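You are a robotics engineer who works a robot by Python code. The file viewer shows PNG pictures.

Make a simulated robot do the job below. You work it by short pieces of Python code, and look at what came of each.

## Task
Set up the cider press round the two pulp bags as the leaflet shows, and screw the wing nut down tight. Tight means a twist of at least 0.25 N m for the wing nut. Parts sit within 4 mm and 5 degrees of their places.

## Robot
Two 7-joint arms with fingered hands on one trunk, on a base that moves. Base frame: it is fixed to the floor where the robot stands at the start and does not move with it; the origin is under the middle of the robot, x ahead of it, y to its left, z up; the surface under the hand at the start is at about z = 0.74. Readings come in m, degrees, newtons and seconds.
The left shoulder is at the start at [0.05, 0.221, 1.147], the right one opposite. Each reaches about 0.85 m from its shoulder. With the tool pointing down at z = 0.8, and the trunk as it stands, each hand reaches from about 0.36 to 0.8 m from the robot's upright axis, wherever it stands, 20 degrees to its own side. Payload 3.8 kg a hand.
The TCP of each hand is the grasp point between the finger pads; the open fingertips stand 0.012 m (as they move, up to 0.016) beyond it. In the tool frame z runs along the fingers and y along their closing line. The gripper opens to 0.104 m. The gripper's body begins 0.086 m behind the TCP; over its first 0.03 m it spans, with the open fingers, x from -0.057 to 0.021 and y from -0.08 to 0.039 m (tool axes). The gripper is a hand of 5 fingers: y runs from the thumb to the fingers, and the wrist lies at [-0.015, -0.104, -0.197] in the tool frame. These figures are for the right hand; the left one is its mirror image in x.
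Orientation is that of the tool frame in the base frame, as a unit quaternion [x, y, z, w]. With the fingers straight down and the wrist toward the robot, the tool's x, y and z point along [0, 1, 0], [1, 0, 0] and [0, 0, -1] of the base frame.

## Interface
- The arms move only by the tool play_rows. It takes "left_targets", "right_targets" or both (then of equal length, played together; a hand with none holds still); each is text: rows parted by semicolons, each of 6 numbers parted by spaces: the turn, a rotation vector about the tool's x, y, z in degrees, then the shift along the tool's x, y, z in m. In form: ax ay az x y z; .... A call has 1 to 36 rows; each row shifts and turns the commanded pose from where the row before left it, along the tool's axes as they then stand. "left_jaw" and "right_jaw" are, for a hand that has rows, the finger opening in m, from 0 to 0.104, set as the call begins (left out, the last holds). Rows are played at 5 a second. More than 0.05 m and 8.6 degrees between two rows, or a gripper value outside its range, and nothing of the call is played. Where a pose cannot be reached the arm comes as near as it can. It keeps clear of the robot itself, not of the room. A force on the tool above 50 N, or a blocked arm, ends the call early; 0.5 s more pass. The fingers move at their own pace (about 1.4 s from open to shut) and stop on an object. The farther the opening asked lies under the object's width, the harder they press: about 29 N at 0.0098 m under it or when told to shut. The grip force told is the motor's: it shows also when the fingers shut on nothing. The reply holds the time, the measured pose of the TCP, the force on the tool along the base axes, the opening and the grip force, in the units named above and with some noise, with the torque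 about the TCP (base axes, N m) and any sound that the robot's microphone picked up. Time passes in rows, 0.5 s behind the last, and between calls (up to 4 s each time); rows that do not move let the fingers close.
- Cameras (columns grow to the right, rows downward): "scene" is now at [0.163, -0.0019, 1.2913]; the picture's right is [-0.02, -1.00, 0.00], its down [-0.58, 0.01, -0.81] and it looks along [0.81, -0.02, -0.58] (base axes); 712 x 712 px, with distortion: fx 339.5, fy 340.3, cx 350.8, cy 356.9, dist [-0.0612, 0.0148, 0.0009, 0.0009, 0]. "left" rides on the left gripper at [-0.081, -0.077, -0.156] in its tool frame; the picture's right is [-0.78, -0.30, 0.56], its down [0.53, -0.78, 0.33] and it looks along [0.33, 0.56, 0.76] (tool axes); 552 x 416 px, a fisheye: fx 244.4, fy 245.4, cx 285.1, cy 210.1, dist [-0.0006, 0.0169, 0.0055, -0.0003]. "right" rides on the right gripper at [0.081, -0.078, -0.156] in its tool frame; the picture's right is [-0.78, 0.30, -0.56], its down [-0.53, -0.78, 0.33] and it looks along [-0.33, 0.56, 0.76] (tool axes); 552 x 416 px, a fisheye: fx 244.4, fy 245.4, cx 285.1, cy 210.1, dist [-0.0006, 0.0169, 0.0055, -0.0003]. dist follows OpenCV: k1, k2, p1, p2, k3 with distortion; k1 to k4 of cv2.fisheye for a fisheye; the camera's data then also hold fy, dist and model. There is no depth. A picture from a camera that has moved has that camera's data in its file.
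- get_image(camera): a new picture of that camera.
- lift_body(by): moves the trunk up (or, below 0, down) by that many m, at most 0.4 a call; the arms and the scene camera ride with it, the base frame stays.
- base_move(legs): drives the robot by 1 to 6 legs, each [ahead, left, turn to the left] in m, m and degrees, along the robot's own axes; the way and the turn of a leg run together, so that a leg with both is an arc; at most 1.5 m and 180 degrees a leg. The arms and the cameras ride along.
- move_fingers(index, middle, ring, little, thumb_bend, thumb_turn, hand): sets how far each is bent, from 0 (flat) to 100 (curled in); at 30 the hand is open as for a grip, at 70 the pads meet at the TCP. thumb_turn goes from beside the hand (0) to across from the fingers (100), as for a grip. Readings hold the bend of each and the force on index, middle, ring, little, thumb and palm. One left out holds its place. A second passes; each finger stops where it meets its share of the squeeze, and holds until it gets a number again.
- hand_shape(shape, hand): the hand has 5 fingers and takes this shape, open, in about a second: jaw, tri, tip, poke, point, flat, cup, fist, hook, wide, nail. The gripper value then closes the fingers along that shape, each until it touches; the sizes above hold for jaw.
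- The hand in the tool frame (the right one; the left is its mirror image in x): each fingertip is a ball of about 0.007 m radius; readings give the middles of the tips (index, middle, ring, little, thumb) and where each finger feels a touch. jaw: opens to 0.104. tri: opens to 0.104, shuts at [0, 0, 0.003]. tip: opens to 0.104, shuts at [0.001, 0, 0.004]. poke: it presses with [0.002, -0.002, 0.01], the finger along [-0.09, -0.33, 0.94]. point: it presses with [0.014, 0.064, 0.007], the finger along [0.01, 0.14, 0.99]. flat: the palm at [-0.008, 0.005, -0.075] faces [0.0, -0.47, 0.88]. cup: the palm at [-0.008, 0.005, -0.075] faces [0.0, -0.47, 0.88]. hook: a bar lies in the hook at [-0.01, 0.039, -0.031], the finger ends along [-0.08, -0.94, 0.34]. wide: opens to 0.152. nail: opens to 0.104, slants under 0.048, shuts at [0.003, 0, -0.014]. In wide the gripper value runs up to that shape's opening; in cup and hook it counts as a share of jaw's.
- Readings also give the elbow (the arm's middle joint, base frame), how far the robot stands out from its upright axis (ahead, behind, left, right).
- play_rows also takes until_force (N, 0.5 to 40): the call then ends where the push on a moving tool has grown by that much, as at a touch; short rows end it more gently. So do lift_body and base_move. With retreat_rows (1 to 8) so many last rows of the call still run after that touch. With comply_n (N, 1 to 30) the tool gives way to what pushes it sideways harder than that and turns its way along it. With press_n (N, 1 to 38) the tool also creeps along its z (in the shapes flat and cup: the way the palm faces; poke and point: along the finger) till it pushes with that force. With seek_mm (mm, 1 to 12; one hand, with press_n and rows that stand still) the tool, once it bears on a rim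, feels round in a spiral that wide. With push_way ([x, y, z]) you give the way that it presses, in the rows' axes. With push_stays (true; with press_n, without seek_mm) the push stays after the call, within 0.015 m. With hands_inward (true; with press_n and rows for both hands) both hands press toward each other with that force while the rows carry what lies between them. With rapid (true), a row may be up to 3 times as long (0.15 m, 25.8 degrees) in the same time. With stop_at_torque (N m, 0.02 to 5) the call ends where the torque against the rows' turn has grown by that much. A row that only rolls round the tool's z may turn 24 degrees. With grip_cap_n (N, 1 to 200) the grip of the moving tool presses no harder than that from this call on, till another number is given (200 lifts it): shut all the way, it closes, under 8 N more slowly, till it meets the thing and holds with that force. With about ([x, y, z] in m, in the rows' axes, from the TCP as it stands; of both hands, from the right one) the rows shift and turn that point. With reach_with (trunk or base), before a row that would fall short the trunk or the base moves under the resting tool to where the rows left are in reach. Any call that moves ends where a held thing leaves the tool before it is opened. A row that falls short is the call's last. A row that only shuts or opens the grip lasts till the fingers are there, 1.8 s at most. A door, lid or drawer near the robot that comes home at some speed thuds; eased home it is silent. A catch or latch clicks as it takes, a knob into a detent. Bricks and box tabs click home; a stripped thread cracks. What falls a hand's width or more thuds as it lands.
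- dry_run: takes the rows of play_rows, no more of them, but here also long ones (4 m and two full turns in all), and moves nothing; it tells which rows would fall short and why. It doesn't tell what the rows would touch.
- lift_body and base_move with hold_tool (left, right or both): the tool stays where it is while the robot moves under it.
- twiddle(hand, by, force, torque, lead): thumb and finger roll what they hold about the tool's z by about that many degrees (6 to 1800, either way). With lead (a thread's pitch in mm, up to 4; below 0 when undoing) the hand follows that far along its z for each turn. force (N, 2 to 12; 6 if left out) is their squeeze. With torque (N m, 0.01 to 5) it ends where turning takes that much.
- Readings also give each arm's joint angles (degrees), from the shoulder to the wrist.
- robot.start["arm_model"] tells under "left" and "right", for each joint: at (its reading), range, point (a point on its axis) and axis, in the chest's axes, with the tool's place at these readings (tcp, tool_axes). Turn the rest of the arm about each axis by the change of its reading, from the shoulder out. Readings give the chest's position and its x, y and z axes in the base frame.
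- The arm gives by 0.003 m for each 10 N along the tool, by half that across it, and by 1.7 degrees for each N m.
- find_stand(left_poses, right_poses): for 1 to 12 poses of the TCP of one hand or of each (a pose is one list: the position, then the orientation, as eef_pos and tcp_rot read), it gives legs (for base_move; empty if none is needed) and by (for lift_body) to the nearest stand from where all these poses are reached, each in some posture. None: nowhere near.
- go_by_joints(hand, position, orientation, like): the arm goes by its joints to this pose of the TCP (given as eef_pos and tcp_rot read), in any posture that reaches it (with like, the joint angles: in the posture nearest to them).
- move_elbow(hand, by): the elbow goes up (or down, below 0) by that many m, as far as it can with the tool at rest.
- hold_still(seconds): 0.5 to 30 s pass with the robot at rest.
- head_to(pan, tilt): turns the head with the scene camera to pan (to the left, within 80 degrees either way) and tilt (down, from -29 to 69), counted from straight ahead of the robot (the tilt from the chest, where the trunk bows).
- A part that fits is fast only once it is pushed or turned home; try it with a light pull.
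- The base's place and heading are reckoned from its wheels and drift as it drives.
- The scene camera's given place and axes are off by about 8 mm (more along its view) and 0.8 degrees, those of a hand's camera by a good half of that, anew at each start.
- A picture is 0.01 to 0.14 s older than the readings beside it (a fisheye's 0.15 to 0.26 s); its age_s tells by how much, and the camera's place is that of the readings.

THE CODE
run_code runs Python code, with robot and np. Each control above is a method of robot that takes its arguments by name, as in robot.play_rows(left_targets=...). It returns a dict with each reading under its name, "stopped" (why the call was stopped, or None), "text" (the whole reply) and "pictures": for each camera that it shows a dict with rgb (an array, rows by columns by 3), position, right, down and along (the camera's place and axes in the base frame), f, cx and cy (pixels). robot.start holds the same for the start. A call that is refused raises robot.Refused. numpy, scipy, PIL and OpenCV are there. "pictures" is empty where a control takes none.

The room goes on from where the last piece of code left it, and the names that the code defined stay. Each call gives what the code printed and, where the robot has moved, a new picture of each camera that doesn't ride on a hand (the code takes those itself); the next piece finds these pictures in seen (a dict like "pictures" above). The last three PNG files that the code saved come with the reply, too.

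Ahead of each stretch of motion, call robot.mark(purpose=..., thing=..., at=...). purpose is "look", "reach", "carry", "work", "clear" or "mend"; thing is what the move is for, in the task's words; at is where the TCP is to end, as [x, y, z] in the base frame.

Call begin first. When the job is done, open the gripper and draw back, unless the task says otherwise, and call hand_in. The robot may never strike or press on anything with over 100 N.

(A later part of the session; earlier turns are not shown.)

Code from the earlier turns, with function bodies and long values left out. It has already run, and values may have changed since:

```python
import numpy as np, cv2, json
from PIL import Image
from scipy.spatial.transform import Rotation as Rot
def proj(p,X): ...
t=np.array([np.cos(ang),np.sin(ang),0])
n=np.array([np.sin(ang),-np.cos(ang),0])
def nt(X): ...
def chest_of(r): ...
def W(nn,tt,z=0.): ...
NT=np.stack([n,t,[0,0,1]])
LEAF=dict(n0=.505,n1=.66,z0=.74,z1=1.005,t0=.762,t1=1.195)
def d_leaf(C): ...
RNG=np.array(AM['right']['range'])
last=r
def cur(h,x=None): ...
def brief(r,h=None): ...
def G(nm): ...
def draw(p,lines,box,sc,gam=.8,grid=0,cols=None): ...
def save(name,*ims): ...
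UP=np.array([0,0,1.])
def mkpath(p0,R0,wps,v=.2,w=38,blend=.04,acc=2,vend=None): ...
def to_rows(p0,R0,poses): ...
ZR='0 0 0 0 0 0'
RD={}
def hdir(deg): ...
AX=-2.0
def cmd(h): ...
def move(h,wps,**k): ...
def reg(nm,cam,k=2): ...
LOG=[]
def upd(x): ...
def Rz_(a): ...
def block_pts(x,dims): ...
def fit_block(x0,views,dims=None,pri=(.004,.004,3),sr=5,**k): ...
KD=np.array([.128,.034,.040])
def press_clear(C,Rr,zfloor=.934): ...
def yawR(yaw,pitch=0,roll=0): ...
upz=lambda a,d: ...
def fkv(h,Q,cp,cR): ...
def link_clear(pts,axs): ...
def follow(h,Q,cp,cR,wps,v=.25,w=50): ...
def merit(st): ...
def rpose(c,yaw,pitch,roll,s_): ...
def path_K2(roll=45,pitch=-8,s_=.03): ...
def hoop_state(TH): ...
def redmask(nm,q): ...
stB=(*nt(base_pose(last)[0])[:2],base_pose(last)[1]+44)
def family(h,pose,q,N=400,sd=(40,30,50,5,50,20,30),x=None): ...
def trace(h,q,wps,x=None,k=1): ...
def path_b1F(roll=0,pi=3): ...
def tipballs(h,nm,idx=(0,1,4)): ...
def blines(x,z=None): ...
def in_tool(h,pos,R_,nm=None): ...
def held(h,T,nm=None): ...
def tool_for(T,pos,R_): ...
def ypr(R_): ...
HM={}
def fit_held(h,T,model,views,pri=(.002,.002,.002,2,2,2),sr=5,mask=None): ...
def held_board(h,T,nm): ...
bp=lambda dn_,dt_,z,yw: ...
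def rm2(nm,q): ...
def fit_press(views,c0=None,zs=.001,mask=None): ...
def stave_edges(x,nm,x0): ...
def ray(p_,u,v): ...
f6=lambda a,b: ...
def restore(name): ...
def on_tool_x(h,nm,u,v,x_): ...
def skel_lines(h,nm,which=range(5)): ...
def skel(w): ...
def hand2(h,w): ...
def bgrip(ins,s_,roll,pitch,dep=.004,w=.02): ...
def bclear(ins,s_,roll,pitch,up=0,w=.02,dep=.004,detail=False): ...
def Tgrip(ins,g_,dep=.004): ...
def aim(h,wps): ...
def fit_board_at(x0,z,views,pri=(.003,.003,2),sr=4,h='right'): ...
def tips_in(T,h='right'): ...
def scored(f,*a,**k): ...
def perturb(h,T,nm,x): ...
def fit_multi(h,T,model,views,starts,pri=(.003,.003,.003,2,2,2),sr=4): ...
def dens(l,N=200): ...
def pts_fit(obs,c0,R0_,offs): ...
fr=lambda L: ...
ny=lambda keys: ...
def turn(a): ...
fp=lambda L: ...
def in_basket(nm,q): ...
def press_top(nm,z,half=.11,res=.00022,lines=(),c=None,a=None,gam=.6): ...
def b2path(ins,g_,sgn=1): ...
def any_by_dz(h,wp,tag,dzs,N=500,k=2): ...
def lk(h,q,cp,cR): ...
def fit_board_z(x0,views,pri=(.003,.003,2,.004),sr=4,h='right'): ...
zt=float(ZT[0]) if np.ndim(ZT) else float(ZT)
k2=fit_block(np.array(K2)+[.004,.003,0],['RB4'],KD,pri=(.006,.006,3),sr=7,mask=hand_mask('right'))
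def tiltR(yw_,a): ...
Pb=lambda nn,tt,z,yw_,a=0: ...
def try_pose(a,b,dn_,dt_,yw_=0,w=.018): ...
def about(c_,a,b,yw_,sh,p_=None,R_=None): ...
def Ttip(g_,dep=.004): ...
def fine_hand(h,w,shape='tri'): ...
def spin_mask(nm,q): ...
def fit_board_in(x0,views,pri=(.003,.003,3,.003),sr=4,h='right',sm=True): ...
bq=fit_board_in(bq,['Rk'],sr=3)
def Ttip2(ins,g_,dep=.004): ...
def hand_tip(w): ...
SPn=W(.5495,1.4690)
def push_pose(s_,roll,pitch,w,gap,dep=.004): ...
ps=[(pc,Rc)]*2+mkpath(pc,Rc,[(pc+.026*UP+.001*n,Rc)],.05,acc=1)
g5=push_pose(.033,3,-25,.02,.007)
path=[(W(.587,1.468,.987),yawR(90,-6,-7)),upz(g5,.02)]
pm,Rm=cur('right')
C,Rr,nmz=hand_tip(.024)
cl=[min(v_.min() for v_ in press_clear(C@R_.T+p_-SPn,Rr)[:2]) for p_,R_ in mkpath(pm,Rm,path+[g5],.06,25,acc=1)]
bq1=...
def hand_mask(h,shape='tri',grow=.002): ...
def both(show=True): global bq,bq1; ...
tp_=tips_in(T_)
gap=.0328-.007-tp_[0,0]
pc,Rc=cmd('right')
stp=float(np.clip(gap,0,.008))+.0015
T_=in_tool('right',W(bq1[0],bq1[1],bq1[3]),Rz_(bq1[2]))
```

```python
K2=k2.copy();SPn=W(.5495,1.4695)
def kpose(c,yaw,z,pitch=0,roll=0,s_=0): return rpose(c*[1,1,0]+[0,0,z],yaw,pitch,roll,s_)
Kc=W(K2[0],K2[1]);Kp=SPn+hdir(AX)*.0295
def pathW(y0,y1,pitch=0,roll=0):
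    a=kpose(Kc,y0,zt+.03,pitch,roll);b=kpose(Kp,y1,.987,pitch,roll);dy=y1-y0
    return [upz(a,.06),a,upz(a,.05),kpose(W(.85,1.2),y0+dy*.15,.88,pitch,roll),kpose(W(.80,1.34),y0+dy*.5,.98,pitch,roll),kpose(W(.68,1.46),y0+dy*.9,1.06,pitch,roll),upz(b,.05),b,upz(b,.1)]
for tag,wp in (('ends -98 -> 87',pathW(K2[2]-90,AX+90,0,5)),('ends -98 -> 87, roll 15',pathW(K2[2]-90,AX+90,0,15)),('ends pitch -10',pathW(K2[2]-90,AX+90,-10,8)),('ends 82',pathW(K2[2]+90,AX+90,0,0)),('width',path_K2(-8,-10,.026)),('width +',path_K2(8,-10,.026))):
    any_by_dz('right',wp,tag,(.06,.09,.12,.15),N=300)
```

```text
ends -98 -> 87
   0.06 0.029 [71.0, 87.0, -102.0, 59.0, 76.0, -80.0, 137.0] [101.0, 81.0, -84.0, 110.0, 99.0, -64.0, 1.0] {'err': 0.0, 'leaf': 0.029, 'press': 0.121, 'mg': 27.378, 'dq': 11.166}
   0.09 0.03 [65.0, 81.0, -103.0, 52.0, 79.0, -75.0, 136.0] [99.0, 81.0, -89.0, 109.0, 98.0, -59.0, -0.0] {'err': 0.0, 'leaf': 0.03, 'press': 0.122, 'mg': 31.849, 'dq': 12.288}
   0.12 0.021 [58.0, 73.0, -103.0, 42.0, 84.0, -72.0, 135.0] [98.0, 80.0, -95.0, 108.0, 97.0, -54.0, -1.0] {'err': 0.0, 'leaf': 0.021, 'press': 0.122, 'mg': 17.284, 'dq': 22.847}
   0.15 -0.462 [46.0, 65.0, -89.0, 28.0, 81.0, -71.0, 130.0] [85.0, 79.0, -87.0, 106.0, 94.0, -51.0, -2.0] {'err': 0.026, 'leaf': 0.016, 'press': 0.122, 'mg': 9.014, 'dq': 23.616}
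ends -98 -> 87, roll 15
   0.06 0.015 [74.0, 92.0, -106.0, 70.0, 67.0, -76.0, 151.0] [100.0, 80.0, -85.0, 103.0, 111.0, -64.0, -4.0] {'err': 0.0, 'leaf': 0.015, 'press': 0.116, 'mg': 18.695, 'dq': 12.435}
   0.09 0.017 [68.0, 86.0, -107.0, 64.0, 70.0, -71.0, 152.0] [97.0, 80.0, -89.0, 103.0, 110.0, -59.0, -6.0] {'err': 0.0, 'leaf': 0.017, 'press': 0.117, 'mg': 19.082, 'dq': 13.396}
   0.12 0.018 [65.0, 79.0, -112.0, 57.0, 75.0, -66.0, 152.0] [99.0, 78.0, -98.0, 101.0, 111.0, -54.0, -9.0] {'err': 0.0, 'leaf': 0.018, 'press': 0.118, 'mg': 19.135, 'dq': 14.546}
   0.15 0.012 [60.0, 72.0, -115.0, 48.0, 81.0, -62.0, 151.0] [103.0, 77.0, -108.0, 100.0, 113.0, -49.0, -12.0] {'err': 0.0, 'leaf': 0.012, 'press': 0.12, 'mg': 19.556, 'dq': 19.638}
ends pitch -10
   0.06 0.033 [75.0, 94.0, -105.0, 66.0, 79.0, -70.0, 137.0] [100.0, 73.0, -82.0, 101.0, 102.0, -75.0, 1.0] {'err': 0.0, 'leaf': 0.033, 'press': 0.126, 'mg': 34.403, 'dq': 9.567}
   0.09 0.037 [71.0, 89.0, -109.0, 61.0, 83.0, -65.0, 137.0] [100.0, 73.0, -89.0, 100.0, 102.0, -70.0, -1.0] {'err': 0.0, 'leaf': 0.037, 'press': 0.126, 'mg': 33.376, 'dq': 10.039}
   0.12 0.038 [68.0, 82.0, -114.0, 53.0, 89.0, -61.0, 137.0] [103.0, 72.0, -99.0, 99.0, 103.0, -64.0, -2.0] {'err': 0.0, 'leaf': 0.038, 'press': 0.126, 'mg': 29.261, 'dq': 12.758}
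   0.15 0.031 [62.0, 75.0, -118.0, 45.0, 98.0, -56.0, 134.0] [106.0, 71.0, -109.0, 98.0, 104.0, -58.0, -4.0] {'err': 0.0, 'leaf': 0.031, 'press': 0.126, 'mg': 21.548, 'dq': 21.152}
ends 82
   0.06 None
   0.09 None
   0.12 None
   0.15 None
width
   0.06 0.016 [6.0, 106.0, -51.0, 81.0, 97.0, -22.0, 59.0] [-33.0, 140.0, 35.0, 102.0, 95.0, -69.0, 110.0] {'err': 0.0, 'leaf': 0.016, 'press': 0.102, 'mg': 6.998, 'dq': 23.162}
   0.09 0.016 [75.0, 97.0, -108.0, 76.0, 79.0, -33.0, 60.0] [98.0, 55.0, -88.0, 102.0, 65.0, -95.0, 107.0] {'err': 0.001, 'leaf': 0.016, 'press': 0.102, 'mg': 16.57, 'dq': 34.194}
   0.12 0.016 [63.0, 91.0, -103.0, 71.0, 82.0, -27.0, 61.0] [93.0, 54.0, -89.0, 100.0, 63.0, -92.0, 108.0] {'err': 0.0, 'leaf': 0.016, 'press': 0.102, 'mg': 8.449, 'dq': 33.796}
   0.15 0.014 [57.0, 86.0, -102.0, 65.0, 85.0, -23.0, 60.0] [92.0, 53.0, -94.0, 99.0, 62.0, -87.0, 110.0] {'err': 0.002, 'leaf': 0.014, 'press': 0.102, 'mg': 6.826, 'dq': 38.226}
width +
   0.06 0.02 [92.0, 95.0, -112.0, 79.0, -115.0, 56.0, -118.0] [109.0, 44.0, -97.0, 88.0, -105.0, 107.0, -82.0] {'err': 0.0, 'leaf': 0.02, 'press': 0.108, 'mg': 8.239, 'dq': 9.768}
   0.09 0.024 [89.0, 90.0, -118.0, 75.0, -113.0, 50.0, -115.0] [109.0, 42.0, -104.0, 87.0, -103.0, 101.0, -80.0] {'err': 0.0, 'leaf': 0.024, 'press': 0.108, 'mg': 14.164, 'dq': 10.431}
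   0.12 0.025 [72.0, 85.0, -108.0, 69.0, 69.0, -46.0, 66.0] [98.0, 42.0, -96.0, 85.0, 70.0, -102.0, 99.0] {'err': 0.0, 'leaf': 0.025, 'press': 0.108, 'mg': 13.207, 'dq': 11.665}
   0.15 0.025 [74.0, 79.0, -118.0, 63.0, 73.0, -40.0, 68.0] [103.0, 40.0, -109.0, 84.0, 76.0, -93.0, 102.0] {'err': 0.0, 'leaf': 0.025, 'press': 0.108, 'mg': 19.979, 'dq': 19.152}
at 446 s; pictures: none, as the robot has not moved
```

```python
import inspect
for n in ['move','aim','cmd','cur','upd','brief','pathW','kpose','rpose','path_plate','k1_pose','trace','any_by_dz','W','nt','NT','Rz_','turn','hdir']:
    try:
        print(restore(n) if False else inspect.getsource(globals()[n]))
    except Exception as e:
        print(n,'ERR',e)
```

```text
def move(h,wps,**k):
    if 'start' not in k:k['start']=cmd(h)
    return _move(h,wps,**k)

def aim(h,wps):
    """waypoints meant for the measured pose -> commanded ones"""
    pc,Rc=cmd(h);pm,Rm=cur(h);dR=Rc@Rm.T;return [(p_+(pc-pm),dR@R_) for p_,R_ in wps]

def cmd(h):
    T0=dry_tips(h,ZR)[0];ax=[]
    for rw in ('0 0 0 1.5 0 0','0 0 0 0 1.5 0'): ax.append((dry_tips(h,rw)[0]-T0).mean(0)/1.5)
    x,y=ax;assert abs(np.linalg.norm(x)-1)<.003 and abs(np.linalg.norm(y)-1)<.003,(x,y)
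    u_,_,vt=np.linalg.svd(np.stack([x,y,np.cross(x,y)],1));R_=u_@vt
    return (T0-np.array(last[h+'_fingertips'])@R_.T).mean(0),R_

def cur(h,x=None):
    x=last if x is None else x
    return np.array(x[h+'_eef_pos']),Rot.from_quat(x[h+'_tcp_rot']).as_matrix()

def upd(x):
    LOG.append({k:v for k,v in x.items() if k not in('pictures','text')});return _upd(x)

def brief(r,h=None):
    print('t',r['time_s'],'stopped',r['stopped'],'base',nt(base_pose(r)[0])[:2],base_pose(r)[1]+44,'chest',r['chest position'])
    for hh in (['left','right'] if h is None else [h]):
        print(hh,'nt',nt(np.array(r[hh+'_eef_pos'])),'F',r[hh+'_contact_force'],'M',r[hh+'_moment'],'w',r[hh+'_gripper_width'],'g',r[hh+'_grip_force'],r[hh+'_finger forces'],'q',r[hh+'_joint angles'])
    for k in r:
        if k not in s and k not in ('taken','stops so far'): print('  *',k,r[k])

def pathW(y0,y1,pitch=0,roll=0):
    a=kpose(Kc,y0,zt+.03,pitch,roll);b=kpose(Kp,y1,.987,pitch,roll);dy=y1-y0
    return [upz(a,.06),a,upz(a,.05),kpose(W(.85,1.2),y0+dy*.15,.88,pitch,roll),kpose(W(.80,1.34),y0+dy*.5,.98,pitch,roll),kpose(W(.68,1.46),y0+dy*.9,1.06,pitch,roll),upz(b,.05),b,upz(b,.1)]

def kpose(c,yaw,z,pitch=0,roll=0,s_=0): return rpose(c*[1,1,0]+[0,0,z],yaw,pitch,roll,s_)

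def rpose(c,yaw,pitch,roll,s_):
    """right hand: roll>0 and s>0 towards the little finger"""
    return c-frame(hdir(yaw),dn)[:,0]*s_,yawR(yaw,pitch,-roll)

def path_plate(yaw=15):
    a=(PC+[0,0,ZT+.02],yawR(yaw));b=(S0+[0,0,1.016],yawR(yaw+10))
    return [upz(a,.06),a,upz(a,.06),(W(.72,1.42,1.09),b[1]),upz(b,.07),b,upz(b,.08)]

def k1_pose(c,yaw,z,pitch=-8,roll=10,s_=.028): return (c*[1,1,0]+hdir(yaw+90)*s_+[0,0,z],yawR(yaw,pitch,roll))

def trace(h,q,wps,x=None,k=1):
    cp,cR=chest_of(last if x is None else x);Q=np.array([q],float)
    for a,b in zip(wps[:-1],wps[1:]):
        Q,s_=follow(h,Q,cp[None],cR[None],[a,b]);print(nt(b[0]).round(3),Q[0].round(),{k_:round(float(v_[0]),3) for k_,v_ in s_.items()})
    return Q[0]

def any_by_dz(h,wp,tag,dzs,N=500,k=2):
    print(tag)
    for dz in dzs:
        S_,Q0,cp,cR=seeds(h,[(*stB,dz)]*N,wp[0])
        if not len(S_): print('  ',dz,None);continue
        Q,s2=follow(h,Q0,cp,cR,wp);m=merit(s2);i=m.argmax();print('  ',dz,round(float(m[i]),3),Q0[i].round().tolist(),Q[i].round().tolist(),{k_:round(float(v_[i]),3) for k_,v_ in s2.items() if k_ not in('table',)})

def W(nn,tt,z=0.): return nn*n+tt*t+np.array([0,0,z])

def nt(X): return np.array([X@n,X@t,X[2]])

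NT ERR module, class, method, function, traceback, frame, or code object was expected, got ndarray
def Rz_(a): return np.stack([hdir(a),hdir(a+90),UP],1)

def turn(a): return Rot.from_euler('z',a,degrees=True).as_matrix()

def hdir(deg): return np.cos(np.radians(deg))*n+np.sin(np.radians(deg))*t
at 446 s; pictures: none, as the robot has not moved
```

```python
print(NT); n=NT[0].copy(); print(n,t,nt(cur('right')[0]))
```

```text
[[ 0.7193 -0.6947  0.    ]
 [ 0.6947  0.7193  0.    ]
 [ 0.      0.      1.    ]]
[ 0.7193 -0.6947  0.    ] [0.6947 0.7193 0.    ] [0.5823 1.4287 0.9629]
at 446 s; pictures: none, as the robot has not moved
```

```python
print(K2,nt(Kc),nt(Kp),stB,last['chest position'])
for pr in ((0,0),(0,5),(0,10),(-3,5)):
    any_by_dz('right',pathW(K2[2]-90,AX+90,*pr),str(pr),(.03,.06,.09,.12),N=300)
print(LEAF)
```

```text
[ 0.8371  0.9989 -7.5681] [0.8371 0.9989 0.    ] [0.579  1.4682 0.    ] (np.float64(0.07470477826850898), np.float64(1.216802266641484), 58.1) [0.9004, 0.8215, 1.1824]
(0, 0)
   0.03 0.031 [103.0, 88.0, -128.0, 57.0, 78.0, -85.0, 129.0] [134.0, 81.0, -113.0, 113.0, 99.0, -64.0, 3.0] {'err': 0.0, 'leaf': 0.034, 'press': 0.123, 'mg': 12.442, 'dq': 13.147}
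   0.06 0.031 [69.0, 83.0, -100.0, 51.0, 79.0, -82.0, 129.0] [102.0, 81.0, -85.0, 113.0, 94.0, -64.0, 3.0] {'err': 0.0, 'leaf': 0.031, 'press': 0.123, 'mg': 24.865, 'dq': 10.733}
   0.09 0.026 [62.0, 76.0, -100.0, 43.0, 83.0, -78.0, 128.0] [100.0, 81.0, -90.0, 112.0, 92.0, -59.0, 3.0] {'err': 0.0, 'leaf': 0.026, 'press': 0.123, 'mg': 23.005, 'dq': 17.663}
   0.12 -0.2 [30.0, 45.0, 33.0, 30.0, -21.0, -88.0, 104.0] [27.0, 34.0, 5.0, 111.0, 53.0, -99.0, -13.0] {'err': 0.013, 'leaf': 0.015, 'press': 0.124, 'mg': 9.574, 'dq': 23.836}
(0, 5)
   0.03 0.024 [77.0, 92.0, -101.0, 64.0, 72.0, -84.0, 136.0] [103.0, 81.0, -80.0, 110.0, 101.0, -68.0, 2.0] {'err': 0.0, 'leaf': 0.024, 'press': 0.121, 'mg': 23.061, 'dq': 10.488}
   0.06 0.029 [71.0, 87.0, -102.0, 59.0, 76.0, -80.0, 137.0] [101.0, 81.0, -84.0, 110.0, 99.0, -64.0, 1.0] {'err': 0.0, 'leaf': 0.029, 'press': 0.121, 'mg': 27.378, 'dq': 11.166}
   0.09 0.03 [65.0, 81.0, -103.0, 52.0, 79.0, -75.0, 136.0] [99.0, 81.0, -89.0, 109.0, 98.0, -59.0, -0.0] {'err': 0.0, 'leaf': 0.03, 'press': 0.122, 'mg': 31.849, 'dq': 12.288}
   0.12 0.021 [58.0, 73.0, -103.0, 42.0, 84.0, -72.0, 135.0] [98.0, 80.0, -95.0, 108.0, 97.0, -54.0, -1.0] {'err': 0.0, 'leaf': 0.021, 'press': 0.122, 'mg': 17.284, 'dq': 22.847}
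(0, 10)
   0.03 0.031 [-35.0, 116.0, -28.0, 70.0, 108.0, -57.0, 144.0] [-8.0, 111.0, 20.0, 107.0, 126.0, -52.0, -9.0] {'err': 0.0, 'leaf': 0.036, 'press': 0.123, 'mg': 12.503, 'dq': 17.101}
   0.06 0.024 [73.0, 89.0, -104.0, 65.0, 72.0, -77.0, 144.0] [100.0, 81.0, -84.0, 107.0, 105.0, -64.0, -2.0] {'err': 0.0, 'leaf': 0.024, 'press': 0.119, 'mg': 26.901, 'dq': 11.676}
   0.09 0.026 [67.0, 84.0, -105.0, 59.0, 75.0, -73.0, 144.0] [98.0, 80.0, -88.0, 106.0, 104.0, -59.0, -3.0] {'err': 0.0, 'leaf': 0.026, 'press': 0.12, 'mg': 27.311, 'dq': 12.52}
   0.12 0.024 [62.0, 77.0, -108.0, 50.0, 80.0, -69.0, 144.0] [98.0, 79.0, -96.0, 104.0, 104.0, -54.0, -5.0] {'err': 0.0, 'leaf': 0.024, 'press': 0.121, 'mg': 27.625, 'dq': 15.072}
(-3, 5)
   0.03 0.03 [-34.0, 113.0, -26.0, 65.0, 112.0, -60.0, 134.0] [-10.0, 114.0, 22.0, 108.0, 121.0, -53.0, -6.0] {'err': 0.0, 'leaf': 0.045, 'press': 0.126, 'mg': 12.041, 'dq': 19.681}
   0.06 0.034 [72.0, 88.0, -103.0, 60.0, 77.0, -77.0, 136.0] [101.0, 79.0, -83.0, 108.0, 99.0, -67.0, 1.0] {'err': 0.0, 'leaf': 0.034, 'press': 0.126, 'mg': 29.259, 'dq': 10.511}
   0.09 0.035 [65.0, 83.0, -103.0, 53.0, 81.0, -73.0, 136.0] [98.0, 78.0, -88.0, 107.0, 98.0, -62.0, 0.0] {'err': 0.0, 'leaf': 0.035, 'press': 0.126, 'mg': 33.771, 'dq': 11.422}
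   0.12 0.03 [60.0, 76.0, -105.0, 44.0, 86.0, -69.0, 134.0] [99.0, 77.0, -96.0, 106.0, 97.0, -57.0, -1.0] {'err': 0.0, 'leaf': 0.03, 'press': 0.126, 'mg': 23.625, 'dq': 18.842}
{'n0': np.float64(0.5247832634591632), 'n1': np.float64(0.6749503821875436), 'z0': 0.74, 'z1': 1.003, 't0': np.float64(0.7462152977070905), 't1': np.float64(1.1675654597388978)}
at 446 s; pictures: none, as the robot has not moved
```

```python
p0,R0=cmd('right');pm,Rm=cur('right')
wps=[(p0+t*.003+UP*.006,R0),(p0+t*.003+n*.002+UP*.06,R0),(W(.65,1.42,1.07),yawR(75,-10,0))]
robot.mark(purpose='clear',thing='half-board',at=list(wps[-1][0]))
x=move('right',wps,v=[.05,.12,.15],until_force=None) if False else move('right',wps,v=[.05,.12,.15])
```

```text
t 448.4 stopped None base [0.0747 1.2168] 58.1 chest [0.9004, 0.8215, 1.1824]
right nt [0.6518 1.4211 1.072 ] F [0.7, -0.5, -0.9] M [0.02, -0.02, 0.0] w 0.0195 g 0.1 [0.0, 0.0, 0.0, 0.0, 0.0, 0.0] q [92.9, 80.7, -68.9, 102.4, 91.2, -80.5, 5.0]
  * right joints allow a turn about the tool's z of [140.0, -90.0]
   off target mm [1.8 1.1 2. ] deg 0.32
at 448 s; pictures: scene
```

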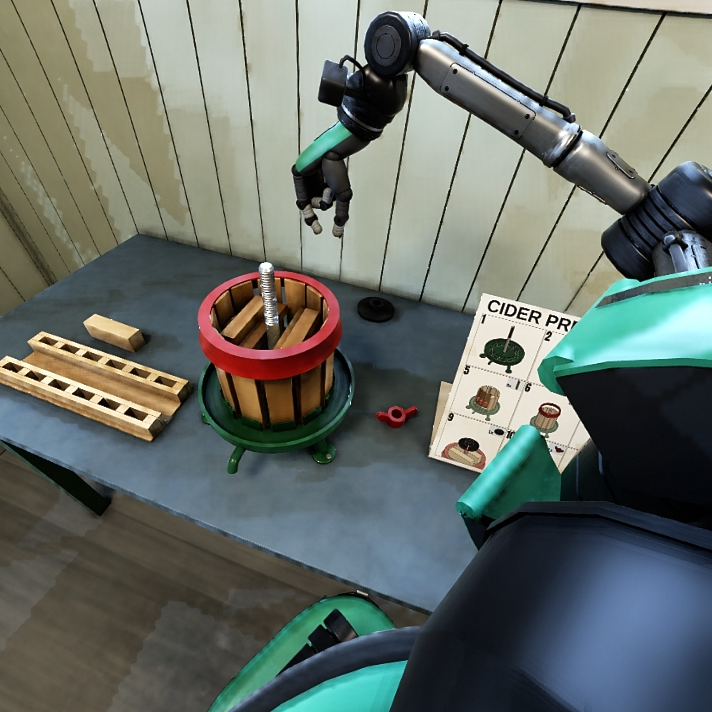

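```python
reg('k2a','right');reg('k2s0','scene')
robot.mark(purpose='reach',thing='block',at=list(W(K2[0],K2[1],zt+.032)))
x=upd(robot.lift_body(by=.035));brief(x,'right')
x=upd(robot.hand_shape(shape='wide',hand='right'));brief(x,'right');print(x['right_fingertips'],x['right_elbow'] if 'right_elbow' in x else [k for k in x if 'elbow' in k])
reg('k2b','right');reg('k2s1','scene')
save('a.png',G('k2a')['rgb'],G('k2b')['rgb'])
```

```text
t 449.5 stopped None base [0.0748 1.2169] 58.1 chest [0.8916, 0.8191, 1.2183]
right nt [0.6512 1.4195 1.1042] F [0.2, -0.4, -0.2] M [0.0, 0.04, 0.02] w 0.0195 g 0.1 [0.1, 0.0, 0.1, 0.1, 0.0, 0.0] q [63.9, 74.6, -37.9, 100.7, 84.0, -86.9, 4.6]
t 450.4 stopped None base [0.0747 1.2168] 58.1 chest [0.8899, 0.8183, 1.2174]
right nt [0.6507 1.42   1.1051] F [0.6, 0.4, -0.2] M [-0.02, -0.01, 0.0] w 0.1468 g 0.1 [0.0, 0.1, 0.0, 0.0, 0.0, 0.0] q [64.1, 74.6, -38.0, 100.7, 84.1, -86.9, 4.6]
[[0.0049, 0.0795, -0.0118], [-0.0105, 0.0799, -0.0121], [-0.0276, 0.0745, -0.0117], [-0.0473, 0.0696, -0.0289], [-0.001, -0.0827, -0.013]] [1.1413, 0.3685, 1.1849]
at 450 s; pictures: scene, a.png
```

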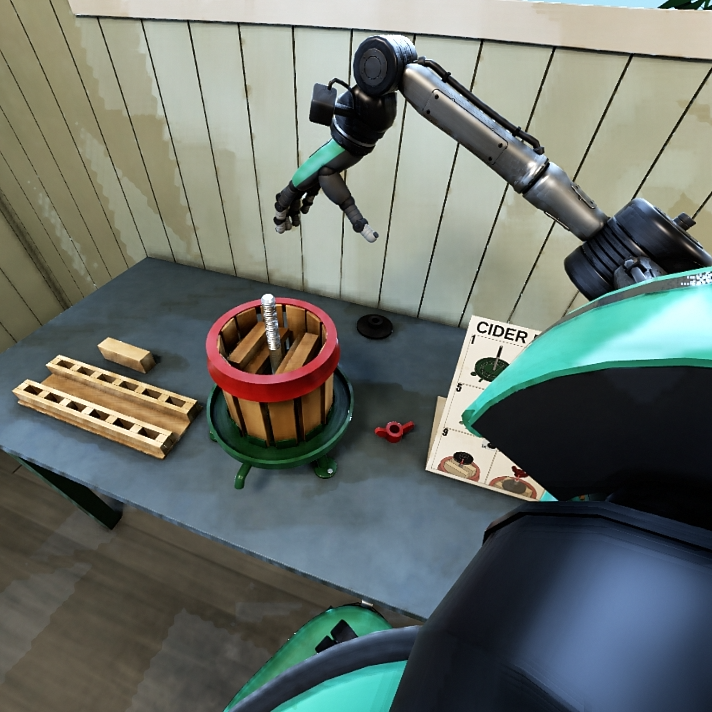

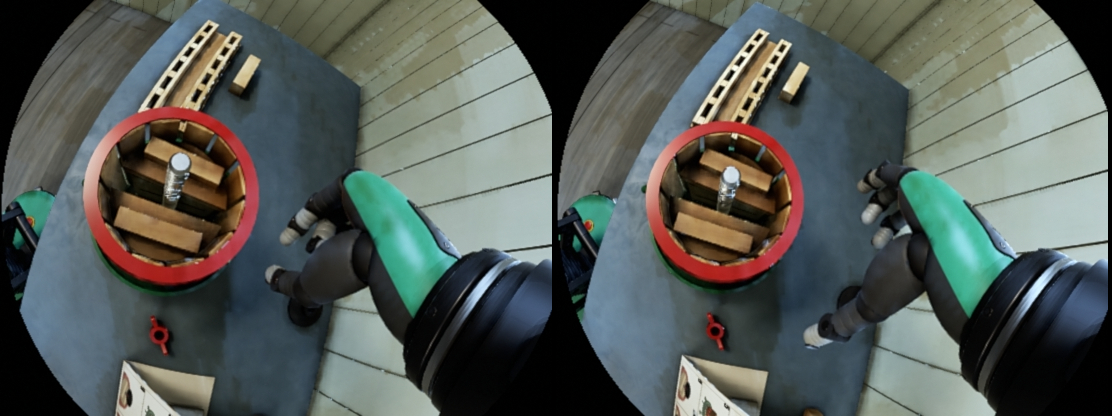

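```python
print({k:v for k,v in last.items() if k.startswith('right') })
for j in (.14,.128,.118):
    try:
        o=robot.dry_run(right_targets=ZR,right_jaw=j);k=[k for k in o if 'fingertips' in k];p_,R_=cmd('right');print(j,((np.array(o[k[0]])-p_)@R_).round(4).tolist())
    except Exception as e: print('ERR',e)
p_,R_=cur('right');T_=np.array(last['right_fingertips'])@R_.T+p_
save('a.png',draw(G('k2s1'),[[a] for a in T_],(255,120,405,260),6,.6),draw(G('k2b'),[[a] for a in T_],(230,140,430,370),4,.6))
```

```text
{'right_eef_pos': [1.4545, 0.5695, 1.1051], 'right_tcp_rot': [0.49, 0.867, -0.077, -0.044], 'right_contact_force': [0.6, 0.4, -0.2], 'right_moment': [-0.02, -0.01, 0.0], 'right_gripper_width': 0.1468, 'right_grip_force': 0.1, 'right_shape': 'wide', 'right_bend': [17.0, 18.0, 20.0, 13.0, 0.0, 100.0], 'right_finger forces': [0.0, 0.1, 0.0, 0.0, 0.0, 0.0], 'right_fingertips': [[0.0049, 0.0795, -0.0118], [-0.0105, 0.0799, -0.0121], [-0.0276, 0.0745, -0.0117], [-0.0473, 0.0696, -0.0289], [-0.001, -0.0827, -0.013]], 'right_joint angles': [64.1, 74.6, -38.0, 100.7, 84.1, -86.9, 4.6], 'right_elbow': [1.1413, 0.3685, 1.1849]}
0.14 [[0.0054, 0.0799, -0.0118], [-0.0107, 0.0795, -0.0118], [-0.0278, 0.0749, -0.012], [-0.0474, 0.0694, -0.0293], [-0.001, -0.0829, -0.0126]]
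0.128 [[0.0054, 0.0799, -0.0118], [-0.0107, 0.0795, -0.0118], [-0.0278, 0.0749, -0.012], [-0.0474, 0.0694, -0.0293], [-0.001, -0.0829, -0.0126]]
0.118 [[0.0054, 0.0799, -0.0118], [-0.0107, 0.0795, -0.0118], [-0.0278, 0.0749, -0.012], [-0.0474, 0.0694, -0.0293], [-0.001, -0.0829, -0.0126]]
at 450 s; pictures: scene, a.png
```

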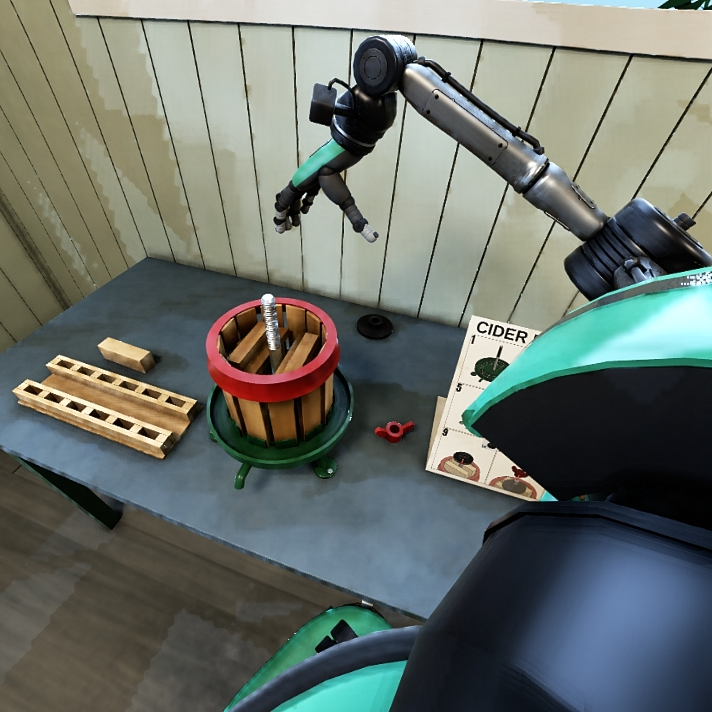

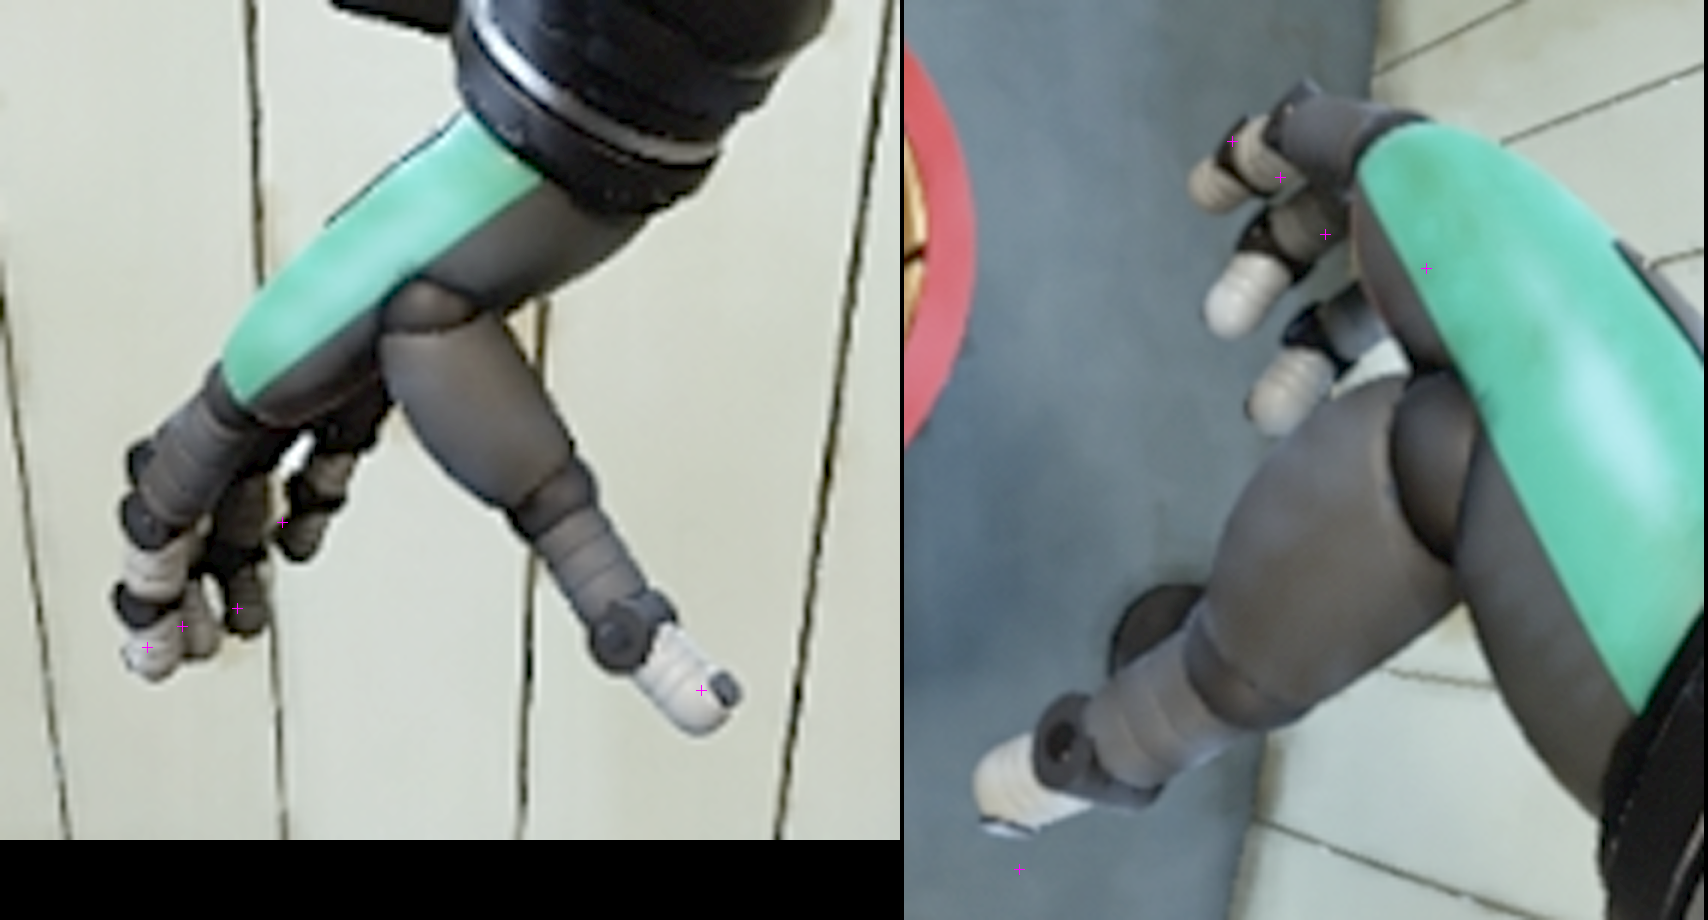

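```python
D={}
for r in LOG:
    for h in ('right','left'):
        if h+'_bend' in r:
            b=r[h+'_bend'];T_=r[h+'_fingertips'];sh=r.get(h+'_shape')
            for k,i in (('idx',0),('mid',1),('ring',2),('th',4)):
                D.setdefault((k,sh),{})[round(b[i]/3)*3]=(b[i],T_[i][1],T_[i][2])
for k in sorted(D,key=str): print(k,[D[k][a] for a in sorted(D[k])])
reg('k2b','right');save('a.png',draw(G('k2b'),[[a] for a in np.array(last['right_fingertips'])@cur('right')[1].T+cur('right')[0]],(230,140,430,400),3,.6))
```

```text
('idx', 'jaw') [(30.0, 0.0585, 0.0039)]
('idx', 'tip') [(32.0, 0.0549, 0.0037), (58.0, 0.0224, 0.0037), (61.0, 0.0169, 0.0039), (62.0, 0.0169, 0.0039)]
('idx', 'tri') [(31.0, 0.0576, 0.0027), (47.0, 0.0371, 0.0039), (51.0, 0.032, 0.0035), (53.0, 0.0289, 0.0042), (56.0, 0.0248, 0.004), (59.0, 0.0209, 0.0045), (63.0, 0.0161, 0.0039), (67.0, 0.0099, 0.0041), (68.0, 0.0103, 0.0027)]
('idx', 'wide') [(17.0, 0.0795, -0.0118)]
('mid', 'jaw') [(30.0, 0.0597, 0.0041)]
('mid', 'tip') [(91.0, -0.004, -0.0437), (93.0, -0.0038, -0.0473), (100.0, -0.0035, -0.058)]
('mid', 'tri') [(30.0, 0.0585, 0.004), (47.0, 0.0369, 0.0039), (51.0, 0.0318, 0.0038), (53.0, 0.0292, 0.0041), (57.0, 0.0252, 0.0043), (60.0, 0.0218, 0.0041), (64.0, 0.0149, 0.0038), (66.0, 0.0128, 0.0032), (70.0, 0.0096, 0.0019)]
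('mid', 'wide') [(18.0, 0.0799, -0.0121)]
('ring', 'jaw') [(30.0, 0.059, 0.0)]
('ring', 'tip') [(95.0, -0.0073, -0.0545), (100.0, -0.0041, -0.0652)]
('ring', 'tri') [(94.0, -0.0071, -0.0536), (95.0, -0.0075, -0.055), (100.0, -0.0046, -0.065)]
('ring', 'wide') [(20.0, 0.0745, -0.0117)]
('th', 'jaw') [(30.0, -0.0593, 0.0015)]
('th', 'tip') [(34.0, -0.058, 0.0022), (58.0, -0.0225, 0.0034), (61.0, -0.0183, 0.0022), (63.0, -0.0186, 0.0034)]
('th', 'tri') [(30.0, -0.0605, 0.0015), (49.0, -0.037, 0.0032), (51.0, -0.0326, 0.0027), (53.0, -0.0304, 0.0027), (57.0, -0.0256, 0.0023), (60.0, -0.0221, 0.0028), (62.0, -0.0198, 0.0029), (66.0, -0.0115, 0.0031)]
('th', 'wide') [(0.0, -0.0827, -0.013)]
at 450 s; pictures: a.png
```

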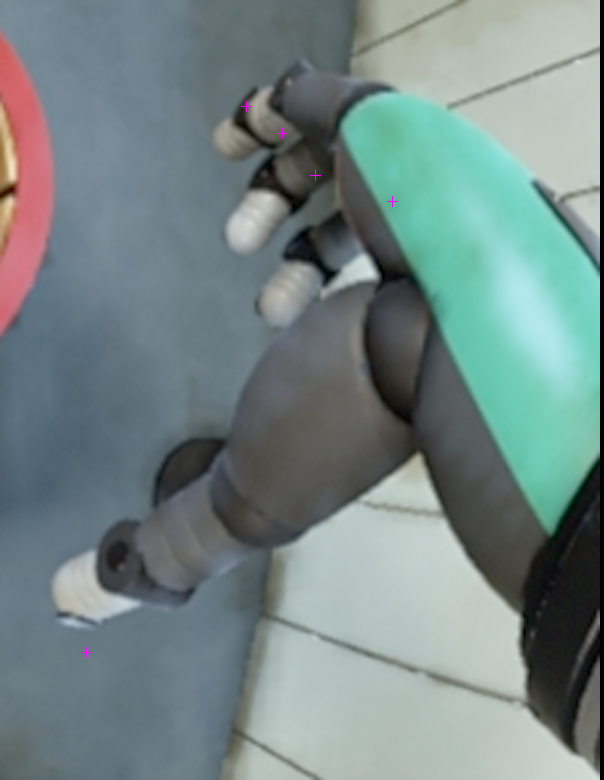

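```python
GB=np.array([-.0025,.0083,-.0062])
def endgrip(c,yaw,ztop,d=.009,pitch=-4.5,roll=8,h='right'):
    sg=1 if h=='right' else -1;R_=yawR(yaw,pitch,-roll*sg);return (c*[1,1,0]+UP*(ztop-d)-R_@(GB*[sg,1,1]),R_)
g2=endgrip(Kc,K2[2]-90,zt+.04);pre=upz(g2,.09)
print(RNG.tolist())
Q,cp,cR,el=family('right',pre,[70,85,-101,62,78,-75,136],N=600)
Q2,s2=follow('right',Q,cp,cR,[pre,g2]);m=merit(s2);o=np.argsort(Q[:,2])
for i in o[::max(1,len(o)//25)]: print(Q[i].round(),Q2[i].round(),el[i,2].round(3),{k_:round(float(v_[i]),3) for k_,v_ in s2.items()})
```

```text
[[-66.0, 170.0], [-23.0, 147.0], [-147.0, 147.0], [2.0, 144.0], [-164.0, 164.0], [-115.0, 115.0], [-172.0, 172.0]]
[ 122.   93. -146.   66.   71.  -81.  139.] [  88.   74. -146.   51.  100.  -59.  139.] 1.194 {'err': 0.023, 'leaf': 0.032, 'press': 0.272, 'table': 0.123, 'mg': 1.0, 'dq': 18.576}
[ 122.   93. -146.   66.   71.  -81.  139.] [  88.   74. -146.   51.  100.  -59.  139.] 1.194 {'err': 0.023, 'leaf': 0.032, 'press': 0.272, 'table': 0.123, 'mg': 1.0, 'dq': 18.575}
[ 118.   92. -142.   66.   71.  -80.  139.] [  88.   74. -146.   51.  100.  -59.  139.] 1.195 {'err': 0.013, 'leaf': 0.032, 'press': 0.274, 'table': 0.123, 'mg': 1.0, 'dq': 17.313}
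[ 109.   92. -134.   66.   72.  -80.  139.] [  88.   74. -146.   51.   99.  -59.  139.] 1.198 {'err': 0.0, 'leaf': 0.031, 'press': 0.276, 'table': 0.122, 'mg': 1.285, 'dq': 15.303}
[ 103.   92. -129.   66.   72.  -80.  139.] [  85.   75. -141.   51.   97.  -60.  140.] 1.198 {'err': 0.0, 'leaf': 0.03, 'press': 0.276, 'table': 0.122, 'mg': 6.326, 'dq': 13.962}
[ 100.   92. -125.   66.   73.  -80.  139.] [  83.   76. -137.   51.   95.  -61.  140.] 1.199 {'err': 0.0, 'leaf': 0.029, 'press': 0.276, 'table': 0.122, 'mg': 10.446, 'dq': 12.841}
[  95.   92. -121.   66.   73.  -79.  139.] [  80.   77. -132.   51.   93.  -62.  140.] 1.2 {'err': 0.0, 'leaf': 0.028, 'press': 0.276, 'table': 0.122, 'mg': 15.115, 'dq': 11.632}
[  92.   92. -118.   66.   73.  -79.  139.] [  78.   77. -129.   51.   92.  -62.  140.] 1.2 {'err': 0.0, 'leaf': 0.027, 'press': 0.276, 'table': 0.122, 'mg': 18.272, 'dq': 10.853}
[  89.   92. -115.   66.   73.  -79.  139.] [  75.   77. -125.   51.   90.  -63.  140.] 1.2 {'err': 0.0, 'leaf': 0.027, 'press': 0.276, 'table': 0.122, 'mg': 22.092, 'dq': 9.951}
[  84.   92. -110.   66.   73.  -79.  139.] [  72.   78. -119.   51.   88.  -64.  140.] 1.201 {'err': 0.0, 'leaf': 0.025, 'press': 0.276, 'table': 0.122, 'mg': 27.62, 'dq': 8.718}
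[  78.   92. -105.   66.   73.  -79.  139.] [  68.   78. -114.   51.   86.  -64.  140.] 1.202 {'err': 0.0, 'leaf': 0.024, 'press': 0.276, 'table': 0.122, 'mg': 31.677, 'dq': 8.669}
[  75.   91. -102.   66.   74.  -79.  139.] [  65.   79. -110.   51.   85.  -65.  140.] 1.202 {'err': 0.0, 'leaf': 0.024, 'press': 0.276, 'table': 0.122, 'mg': 31.721, 'dq': 8.669}
[ 71.  91. -97.  66.  74. -79. 139.] [  62.   79. -105.   51.   84.  -66.  140.] 1.202 {'err': 0.0, 'leaf': 0.023, 'press': 0.276, 'table': 0.122, 'mg': 31.779, 'dq': 8.67}
[ 68.  91. -95.  66.  74. -79. 139.] [  59.   79. -102.   51.   83.  -66.  140.] 1.203 {'err': 0.0, 'leaf': 0.022, 'press': 0.276, 'table': 0.122, 'mg': 31.816, 'dq': 8.67}
[ 64.  91. -91.  66.  74. -79. 139.] [ 56.  79. -98.  51.  82. -66. 140.] 1.203 {'err': 0.0, 'leaf': 0.021, 'press': 0.276, 'table': 0.122, 'mg': 31.864, 'dq': 8.67}
[ 61.  91. -88.  66.  74. -79. 139.] [ 54.  79. -95.  51.  81. -67. 140.] 1.203 {'err': 0.0, 'leaf': 0.02, 'press': 0.276, 'table': 0.122, 'mg': 31.907, 'dq': 8.67}
[ 56.  91. -84.  66.  74. -79. 139.] [ 50.  79. -89.  51.  79. -68. 139.] 1.204 {'err': 0.0, 'leaf': 0.019, 'press': 0.276, 'table': 0.122, 'mg': 31.977, 'dq': 8.67}
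[ 52.  91. -80.  66.  74. -78. 139.] [ 47.  79. -85.  51.  78. -68. 139.] 1.204 {'err': 0.0, 'leaf': 0.018, 'press': 0.276, 'table': 0.122, 'mg': 32.035, 'dq': 8.67}
[ 49.  92. -76.  66.  75. -78. 139.] [ 44.  79. -81.  51.  77. -69. 139.] 1.204 {'err': 0.0, 'leaf': 0.018, 'press': 0.276, 'table': 0.122, 'mg': 32.088, 'dq': 8.67}
[ 45.  92. -73.  66.  75. -78. 139.] [ 41.  79. -77.  51.  76. -69. 139.] 1.205 {'err': 0.0, 'leaf': 0.017, 'press': 0.276, 'table': 0.122, 'mg': 32.144, 'dq': 8.67}
[ 38.  92. -67.  66.  75. -78. 139.] [ 36.  78. -70.  51.  74. -70. 139.] 1.206 {'err': 0.0, 'leaf': 0.015, 'press': 0.276, 'table': 0.122, 'mg': 32.261, 'dq': 8.67}
[ 31.  92. -60.  66.  75. -78. 139.] [ 30.  78. -62.  51.  72. -71. 138.] 1.206 {'err': 0.0, 'leaf': 0.013, 'press': 0.276, 'table': 0.122, 'mg': 32.399, 'dq': 8.669}
[ 22.  92. -51.  66.  76. -78. 140.] [ 23.  77. -51.  51.  68. -73. 138.] 1.208 {'err': 0.0, 'leaf': 0.01, 'press': 0.276, 'table': 0.122, 'mg': 32.63, 'dq': 8.669}
[  8.  92. -38.  66.  77. -77. 140.] [ 14.  74. -35.  51.  62. -75. 136.] 1.211 {'err': 0.0, 'leaf': 0.004, 'press': 0.276, 'table': 0.121, 'mg': 33.175, 'dq': 9.206}
[ -4.  93. -28.  66.  79. -76. 140.] [  8.  71. -23.  51.  55. -78. 135.] 1.214 {'err': 0.0, 'leaf': -0.002, 'press': 0.276, 'table': 0.121, 'mg': 34.122, 'dq': 13.62}
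[   7.   47.   37.   66.    1. -103.  108.] [ 11.  44.  31.  51.  -1. -89. 113.] 1.03 {'err': 0.0, 'leaf': -0.032, 'press': 0.257, 'table': 0.119, 'mg': 18.45, 'dq': 8.668}
at 450 s; pictures: none, as the robot has not moved
```

```python
def jpath(h,q0,q1,N=12):
    cp,cR=chest_of(last);u=np.linspace(0,1,N)[:,None];Q=np.array(q0)*(1-u)+np.array(q1)*u
    T_,RT,pts,axs=fkv(h,Q,np.repeat(cp[None],N,0),np.repeat(cR[None],N,0));a,b,c=link_clear(pts,axs);C,Rr,_=hand2(h,.104)
    for i in range(N):
        H=C@RT[i].T+T_[i];print(nt(T_[i]).round(3),'leaf',a[i].round(3),'press',b[i].round(3),'hand leaf',(d_leaf(H)-Rr).min().round(3),'wall',(1.04-H@n-Rr).min().round(3),'el',pts[i,3,2].round(3))
i=np.argmin(abs(Q[:,2]+112)+abs(Q[:,0]-86));qpre=Q[i];print(qpre.round(1))
jpath('right',last['right_joint angles'],qpre)
print([ (r['time_s'],r['right_joint angles']) for r in LOG if 'go_by' in str(r.get('taken',''))][:3])
```

```text
[  86.    91.6 -112.3   65.6   73.2  -79.2  139. ]
[0.649 1.419 1.104] leaf 0.159 press 0.249 hand leaf 0.219 wall 0.324 el 1.187
[0.666 1.407 1.076] leaf 0.163 press 0.231 hand leaf 0.203 wall 0.296 el 1.191
[0.685 1.392 1.048] leaf 0.166 press 0.217 hand leaf 0.189 wall 0.271 el 1.194
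[0.705 1.372 1.019] leaf 0.169 press 0.208 hand leaf 0.174 wall 0.251 el 1.196
[0.727 1.347 0.991] leaf 0.169 press 0.207 hand leaf 0.158 wall 0.233 el 1.198
[0.749 1.316 0.964] leaf 0.159 press 0.194 hand leaf 0.132 wall 0.212 el 1.2
[0.772 1.28  0.938] leaf 0.143 press 0.189 hand leaf 0.115 wall 0.194 el 1.201
[0.793 1.236 0.915] leaf 0.127 press 0.193 hand leaf 0.106 wall 0.172 el 1.202
[0.811 1.187 0.894] leaf 0.113 press 0.205 hand leaf 0.099 wall 0.14 el 1.203
[0.826 1.131 0.876] leaf 0.094 press 0.225 hand leaf 0.1 wall 0.118 el 1.202
[0.837 1.071 0.863] leaf 0.085 press 0.251 hand leaf 0.102 wall 0.106 el 1.202
[0.841 1.007 0.855] leaf 0.079 press 0.281 hand leaf 0.102 wall 0.104 el 1.201
[]
at 450 s; pictures: none, as the robot has not moved
```

```python
robot.mark(purpose='reach',thing='block',at=list(g2[0]))
x=upd(robot.move_fingers(ring=100,little=100,hand='right'));print(x['right_bend'],x['right_fingertips'])
x=upd(robot.go_by_joints(hand='right',position=list(pre[0]),orientation=list(Rot.from_matrix(pre[1]).as_quat()),like=list(qpre)));brief(x,'right');print(x['right_bend'],x['right_fingertips'])
reg('k2c','right');reg('k2s2','scene');save('a.png',draw(G('k2c'),blines(K2) if False else [],(0,0,552,416),2,.7))
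```

```text
[14.0, 16.0, 34.0, 33.0, 0.0, 100.0] [[0.006, 0.0824, -0.0139], [-0.0113, 0.0829, -0.0132], [-0.0339, 0.0551, -0.0038], [-0.0542, 0.0535, -0.0169], [0.0005, -0.0835, -0.0158]]
t 455.5 stopped None base [0.0747 1.2168] 58.1 chest [0.8901, 0.8173, 1.2195]
right nt [0.8415 1.0072 0.8545] F [0.7, 1.3, -0.3] M [-0.02, 0.02, 0.05] w 0.151 g 0.0 [0.0, 0.1, 0.1, 0.0, 0.0, 0.0] q [50.4, 91.4, -78.3, 65.6, 74.6, -78.4, 139.5]
[14.0, 16.0, 86.0, 83.0, 0.0, 100.0] [[0.006, 0.0824, -0.0139], [-0.0113, 0.0829, -0.0132], [-0.0239, -0.0156, -0.0358], [-0.0327, -0.017, -0.0308], [0.0005, -0.0835, -0.0158]]
at 455 s; pictures: scene, a.png
```

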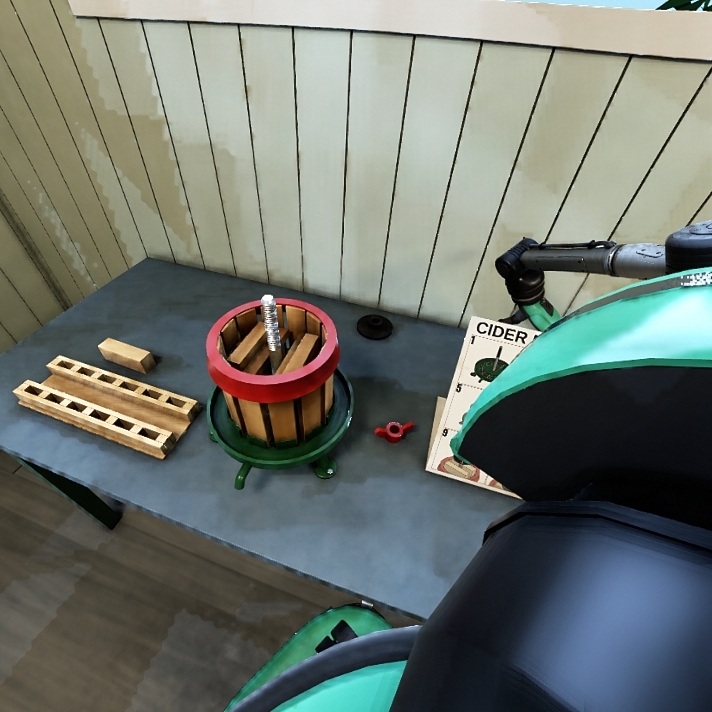

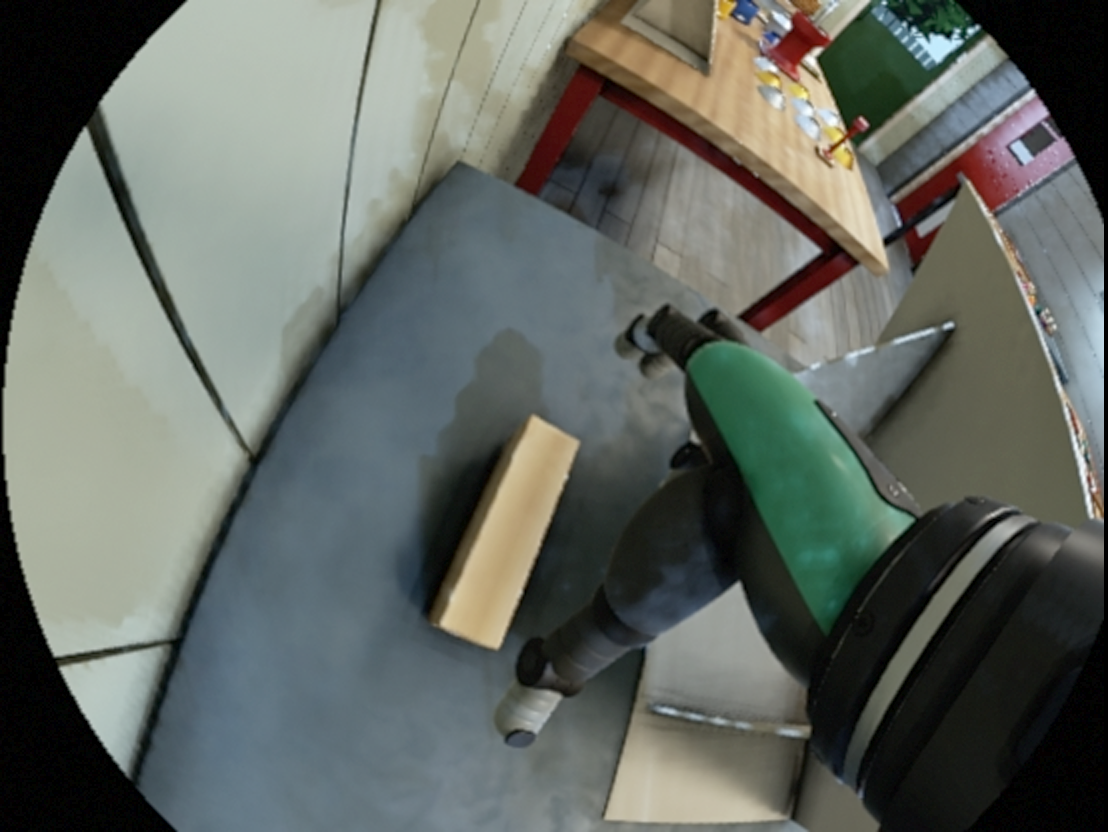

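```python
K2n=fit_block(K2,['k2c'],KD,pri=(.006,.006,3),sr=7);K2n=fit_block(K2n,['k2c'],KD,pri=(.003,.003,2),sr=4)
K2d=fit_block(list(K2n)+list(KD),['k2c'],None,pri=(.002,.002,2),sr=4)
def boxl(P): return [[P[i],P[j]] for i in range(8) for j in range(i+1,8) if bin(i^j).count('1')==1]
p_,R_=cur('right');T_=np.array(last['right_fingertips'])@R_.T+p_
save('a.png',draw(G('k2c'),boxl(block_pts(K2n,KD))+[[a] for a in T_],(190,130,390,390),4,.7),draw(G('k2s2'),[lk('right',last['right_joint angles'],*chest_of(last))[:15],[W(LEAF['n1'],LEAF['t1'],LEAF['z1']),W(LEAF['n1'],LEAF['t0'],LEAF['z1'])]],(450,200,712,400),4,.7))
trace('right',last['right_joint angles'],[cur('right'),g2])
```

```text
edge_fit ['k2c'] [ 0.8398  1.0042 -7.5176] score 41.5 of 128
edge_fit ['k2c'] [ 0.8399  1.0041 -7.3355] score 41.8 of 128
edge_fit ['k2c'] [ 0.8396  1.003  -7.327   0.1293  0.0335  0.041 ] score 43.7 of 128
[0.841 1.007 0.765] [ 45.  79. -83.  51.  78. -68. 139.] {'err': 0.0, 'leaf': 0.019, 'press': 0.276, 'table': 0.122, 'mg': 31.868, 'dq': 8.604}
at 455 s; pictures: a.png
```

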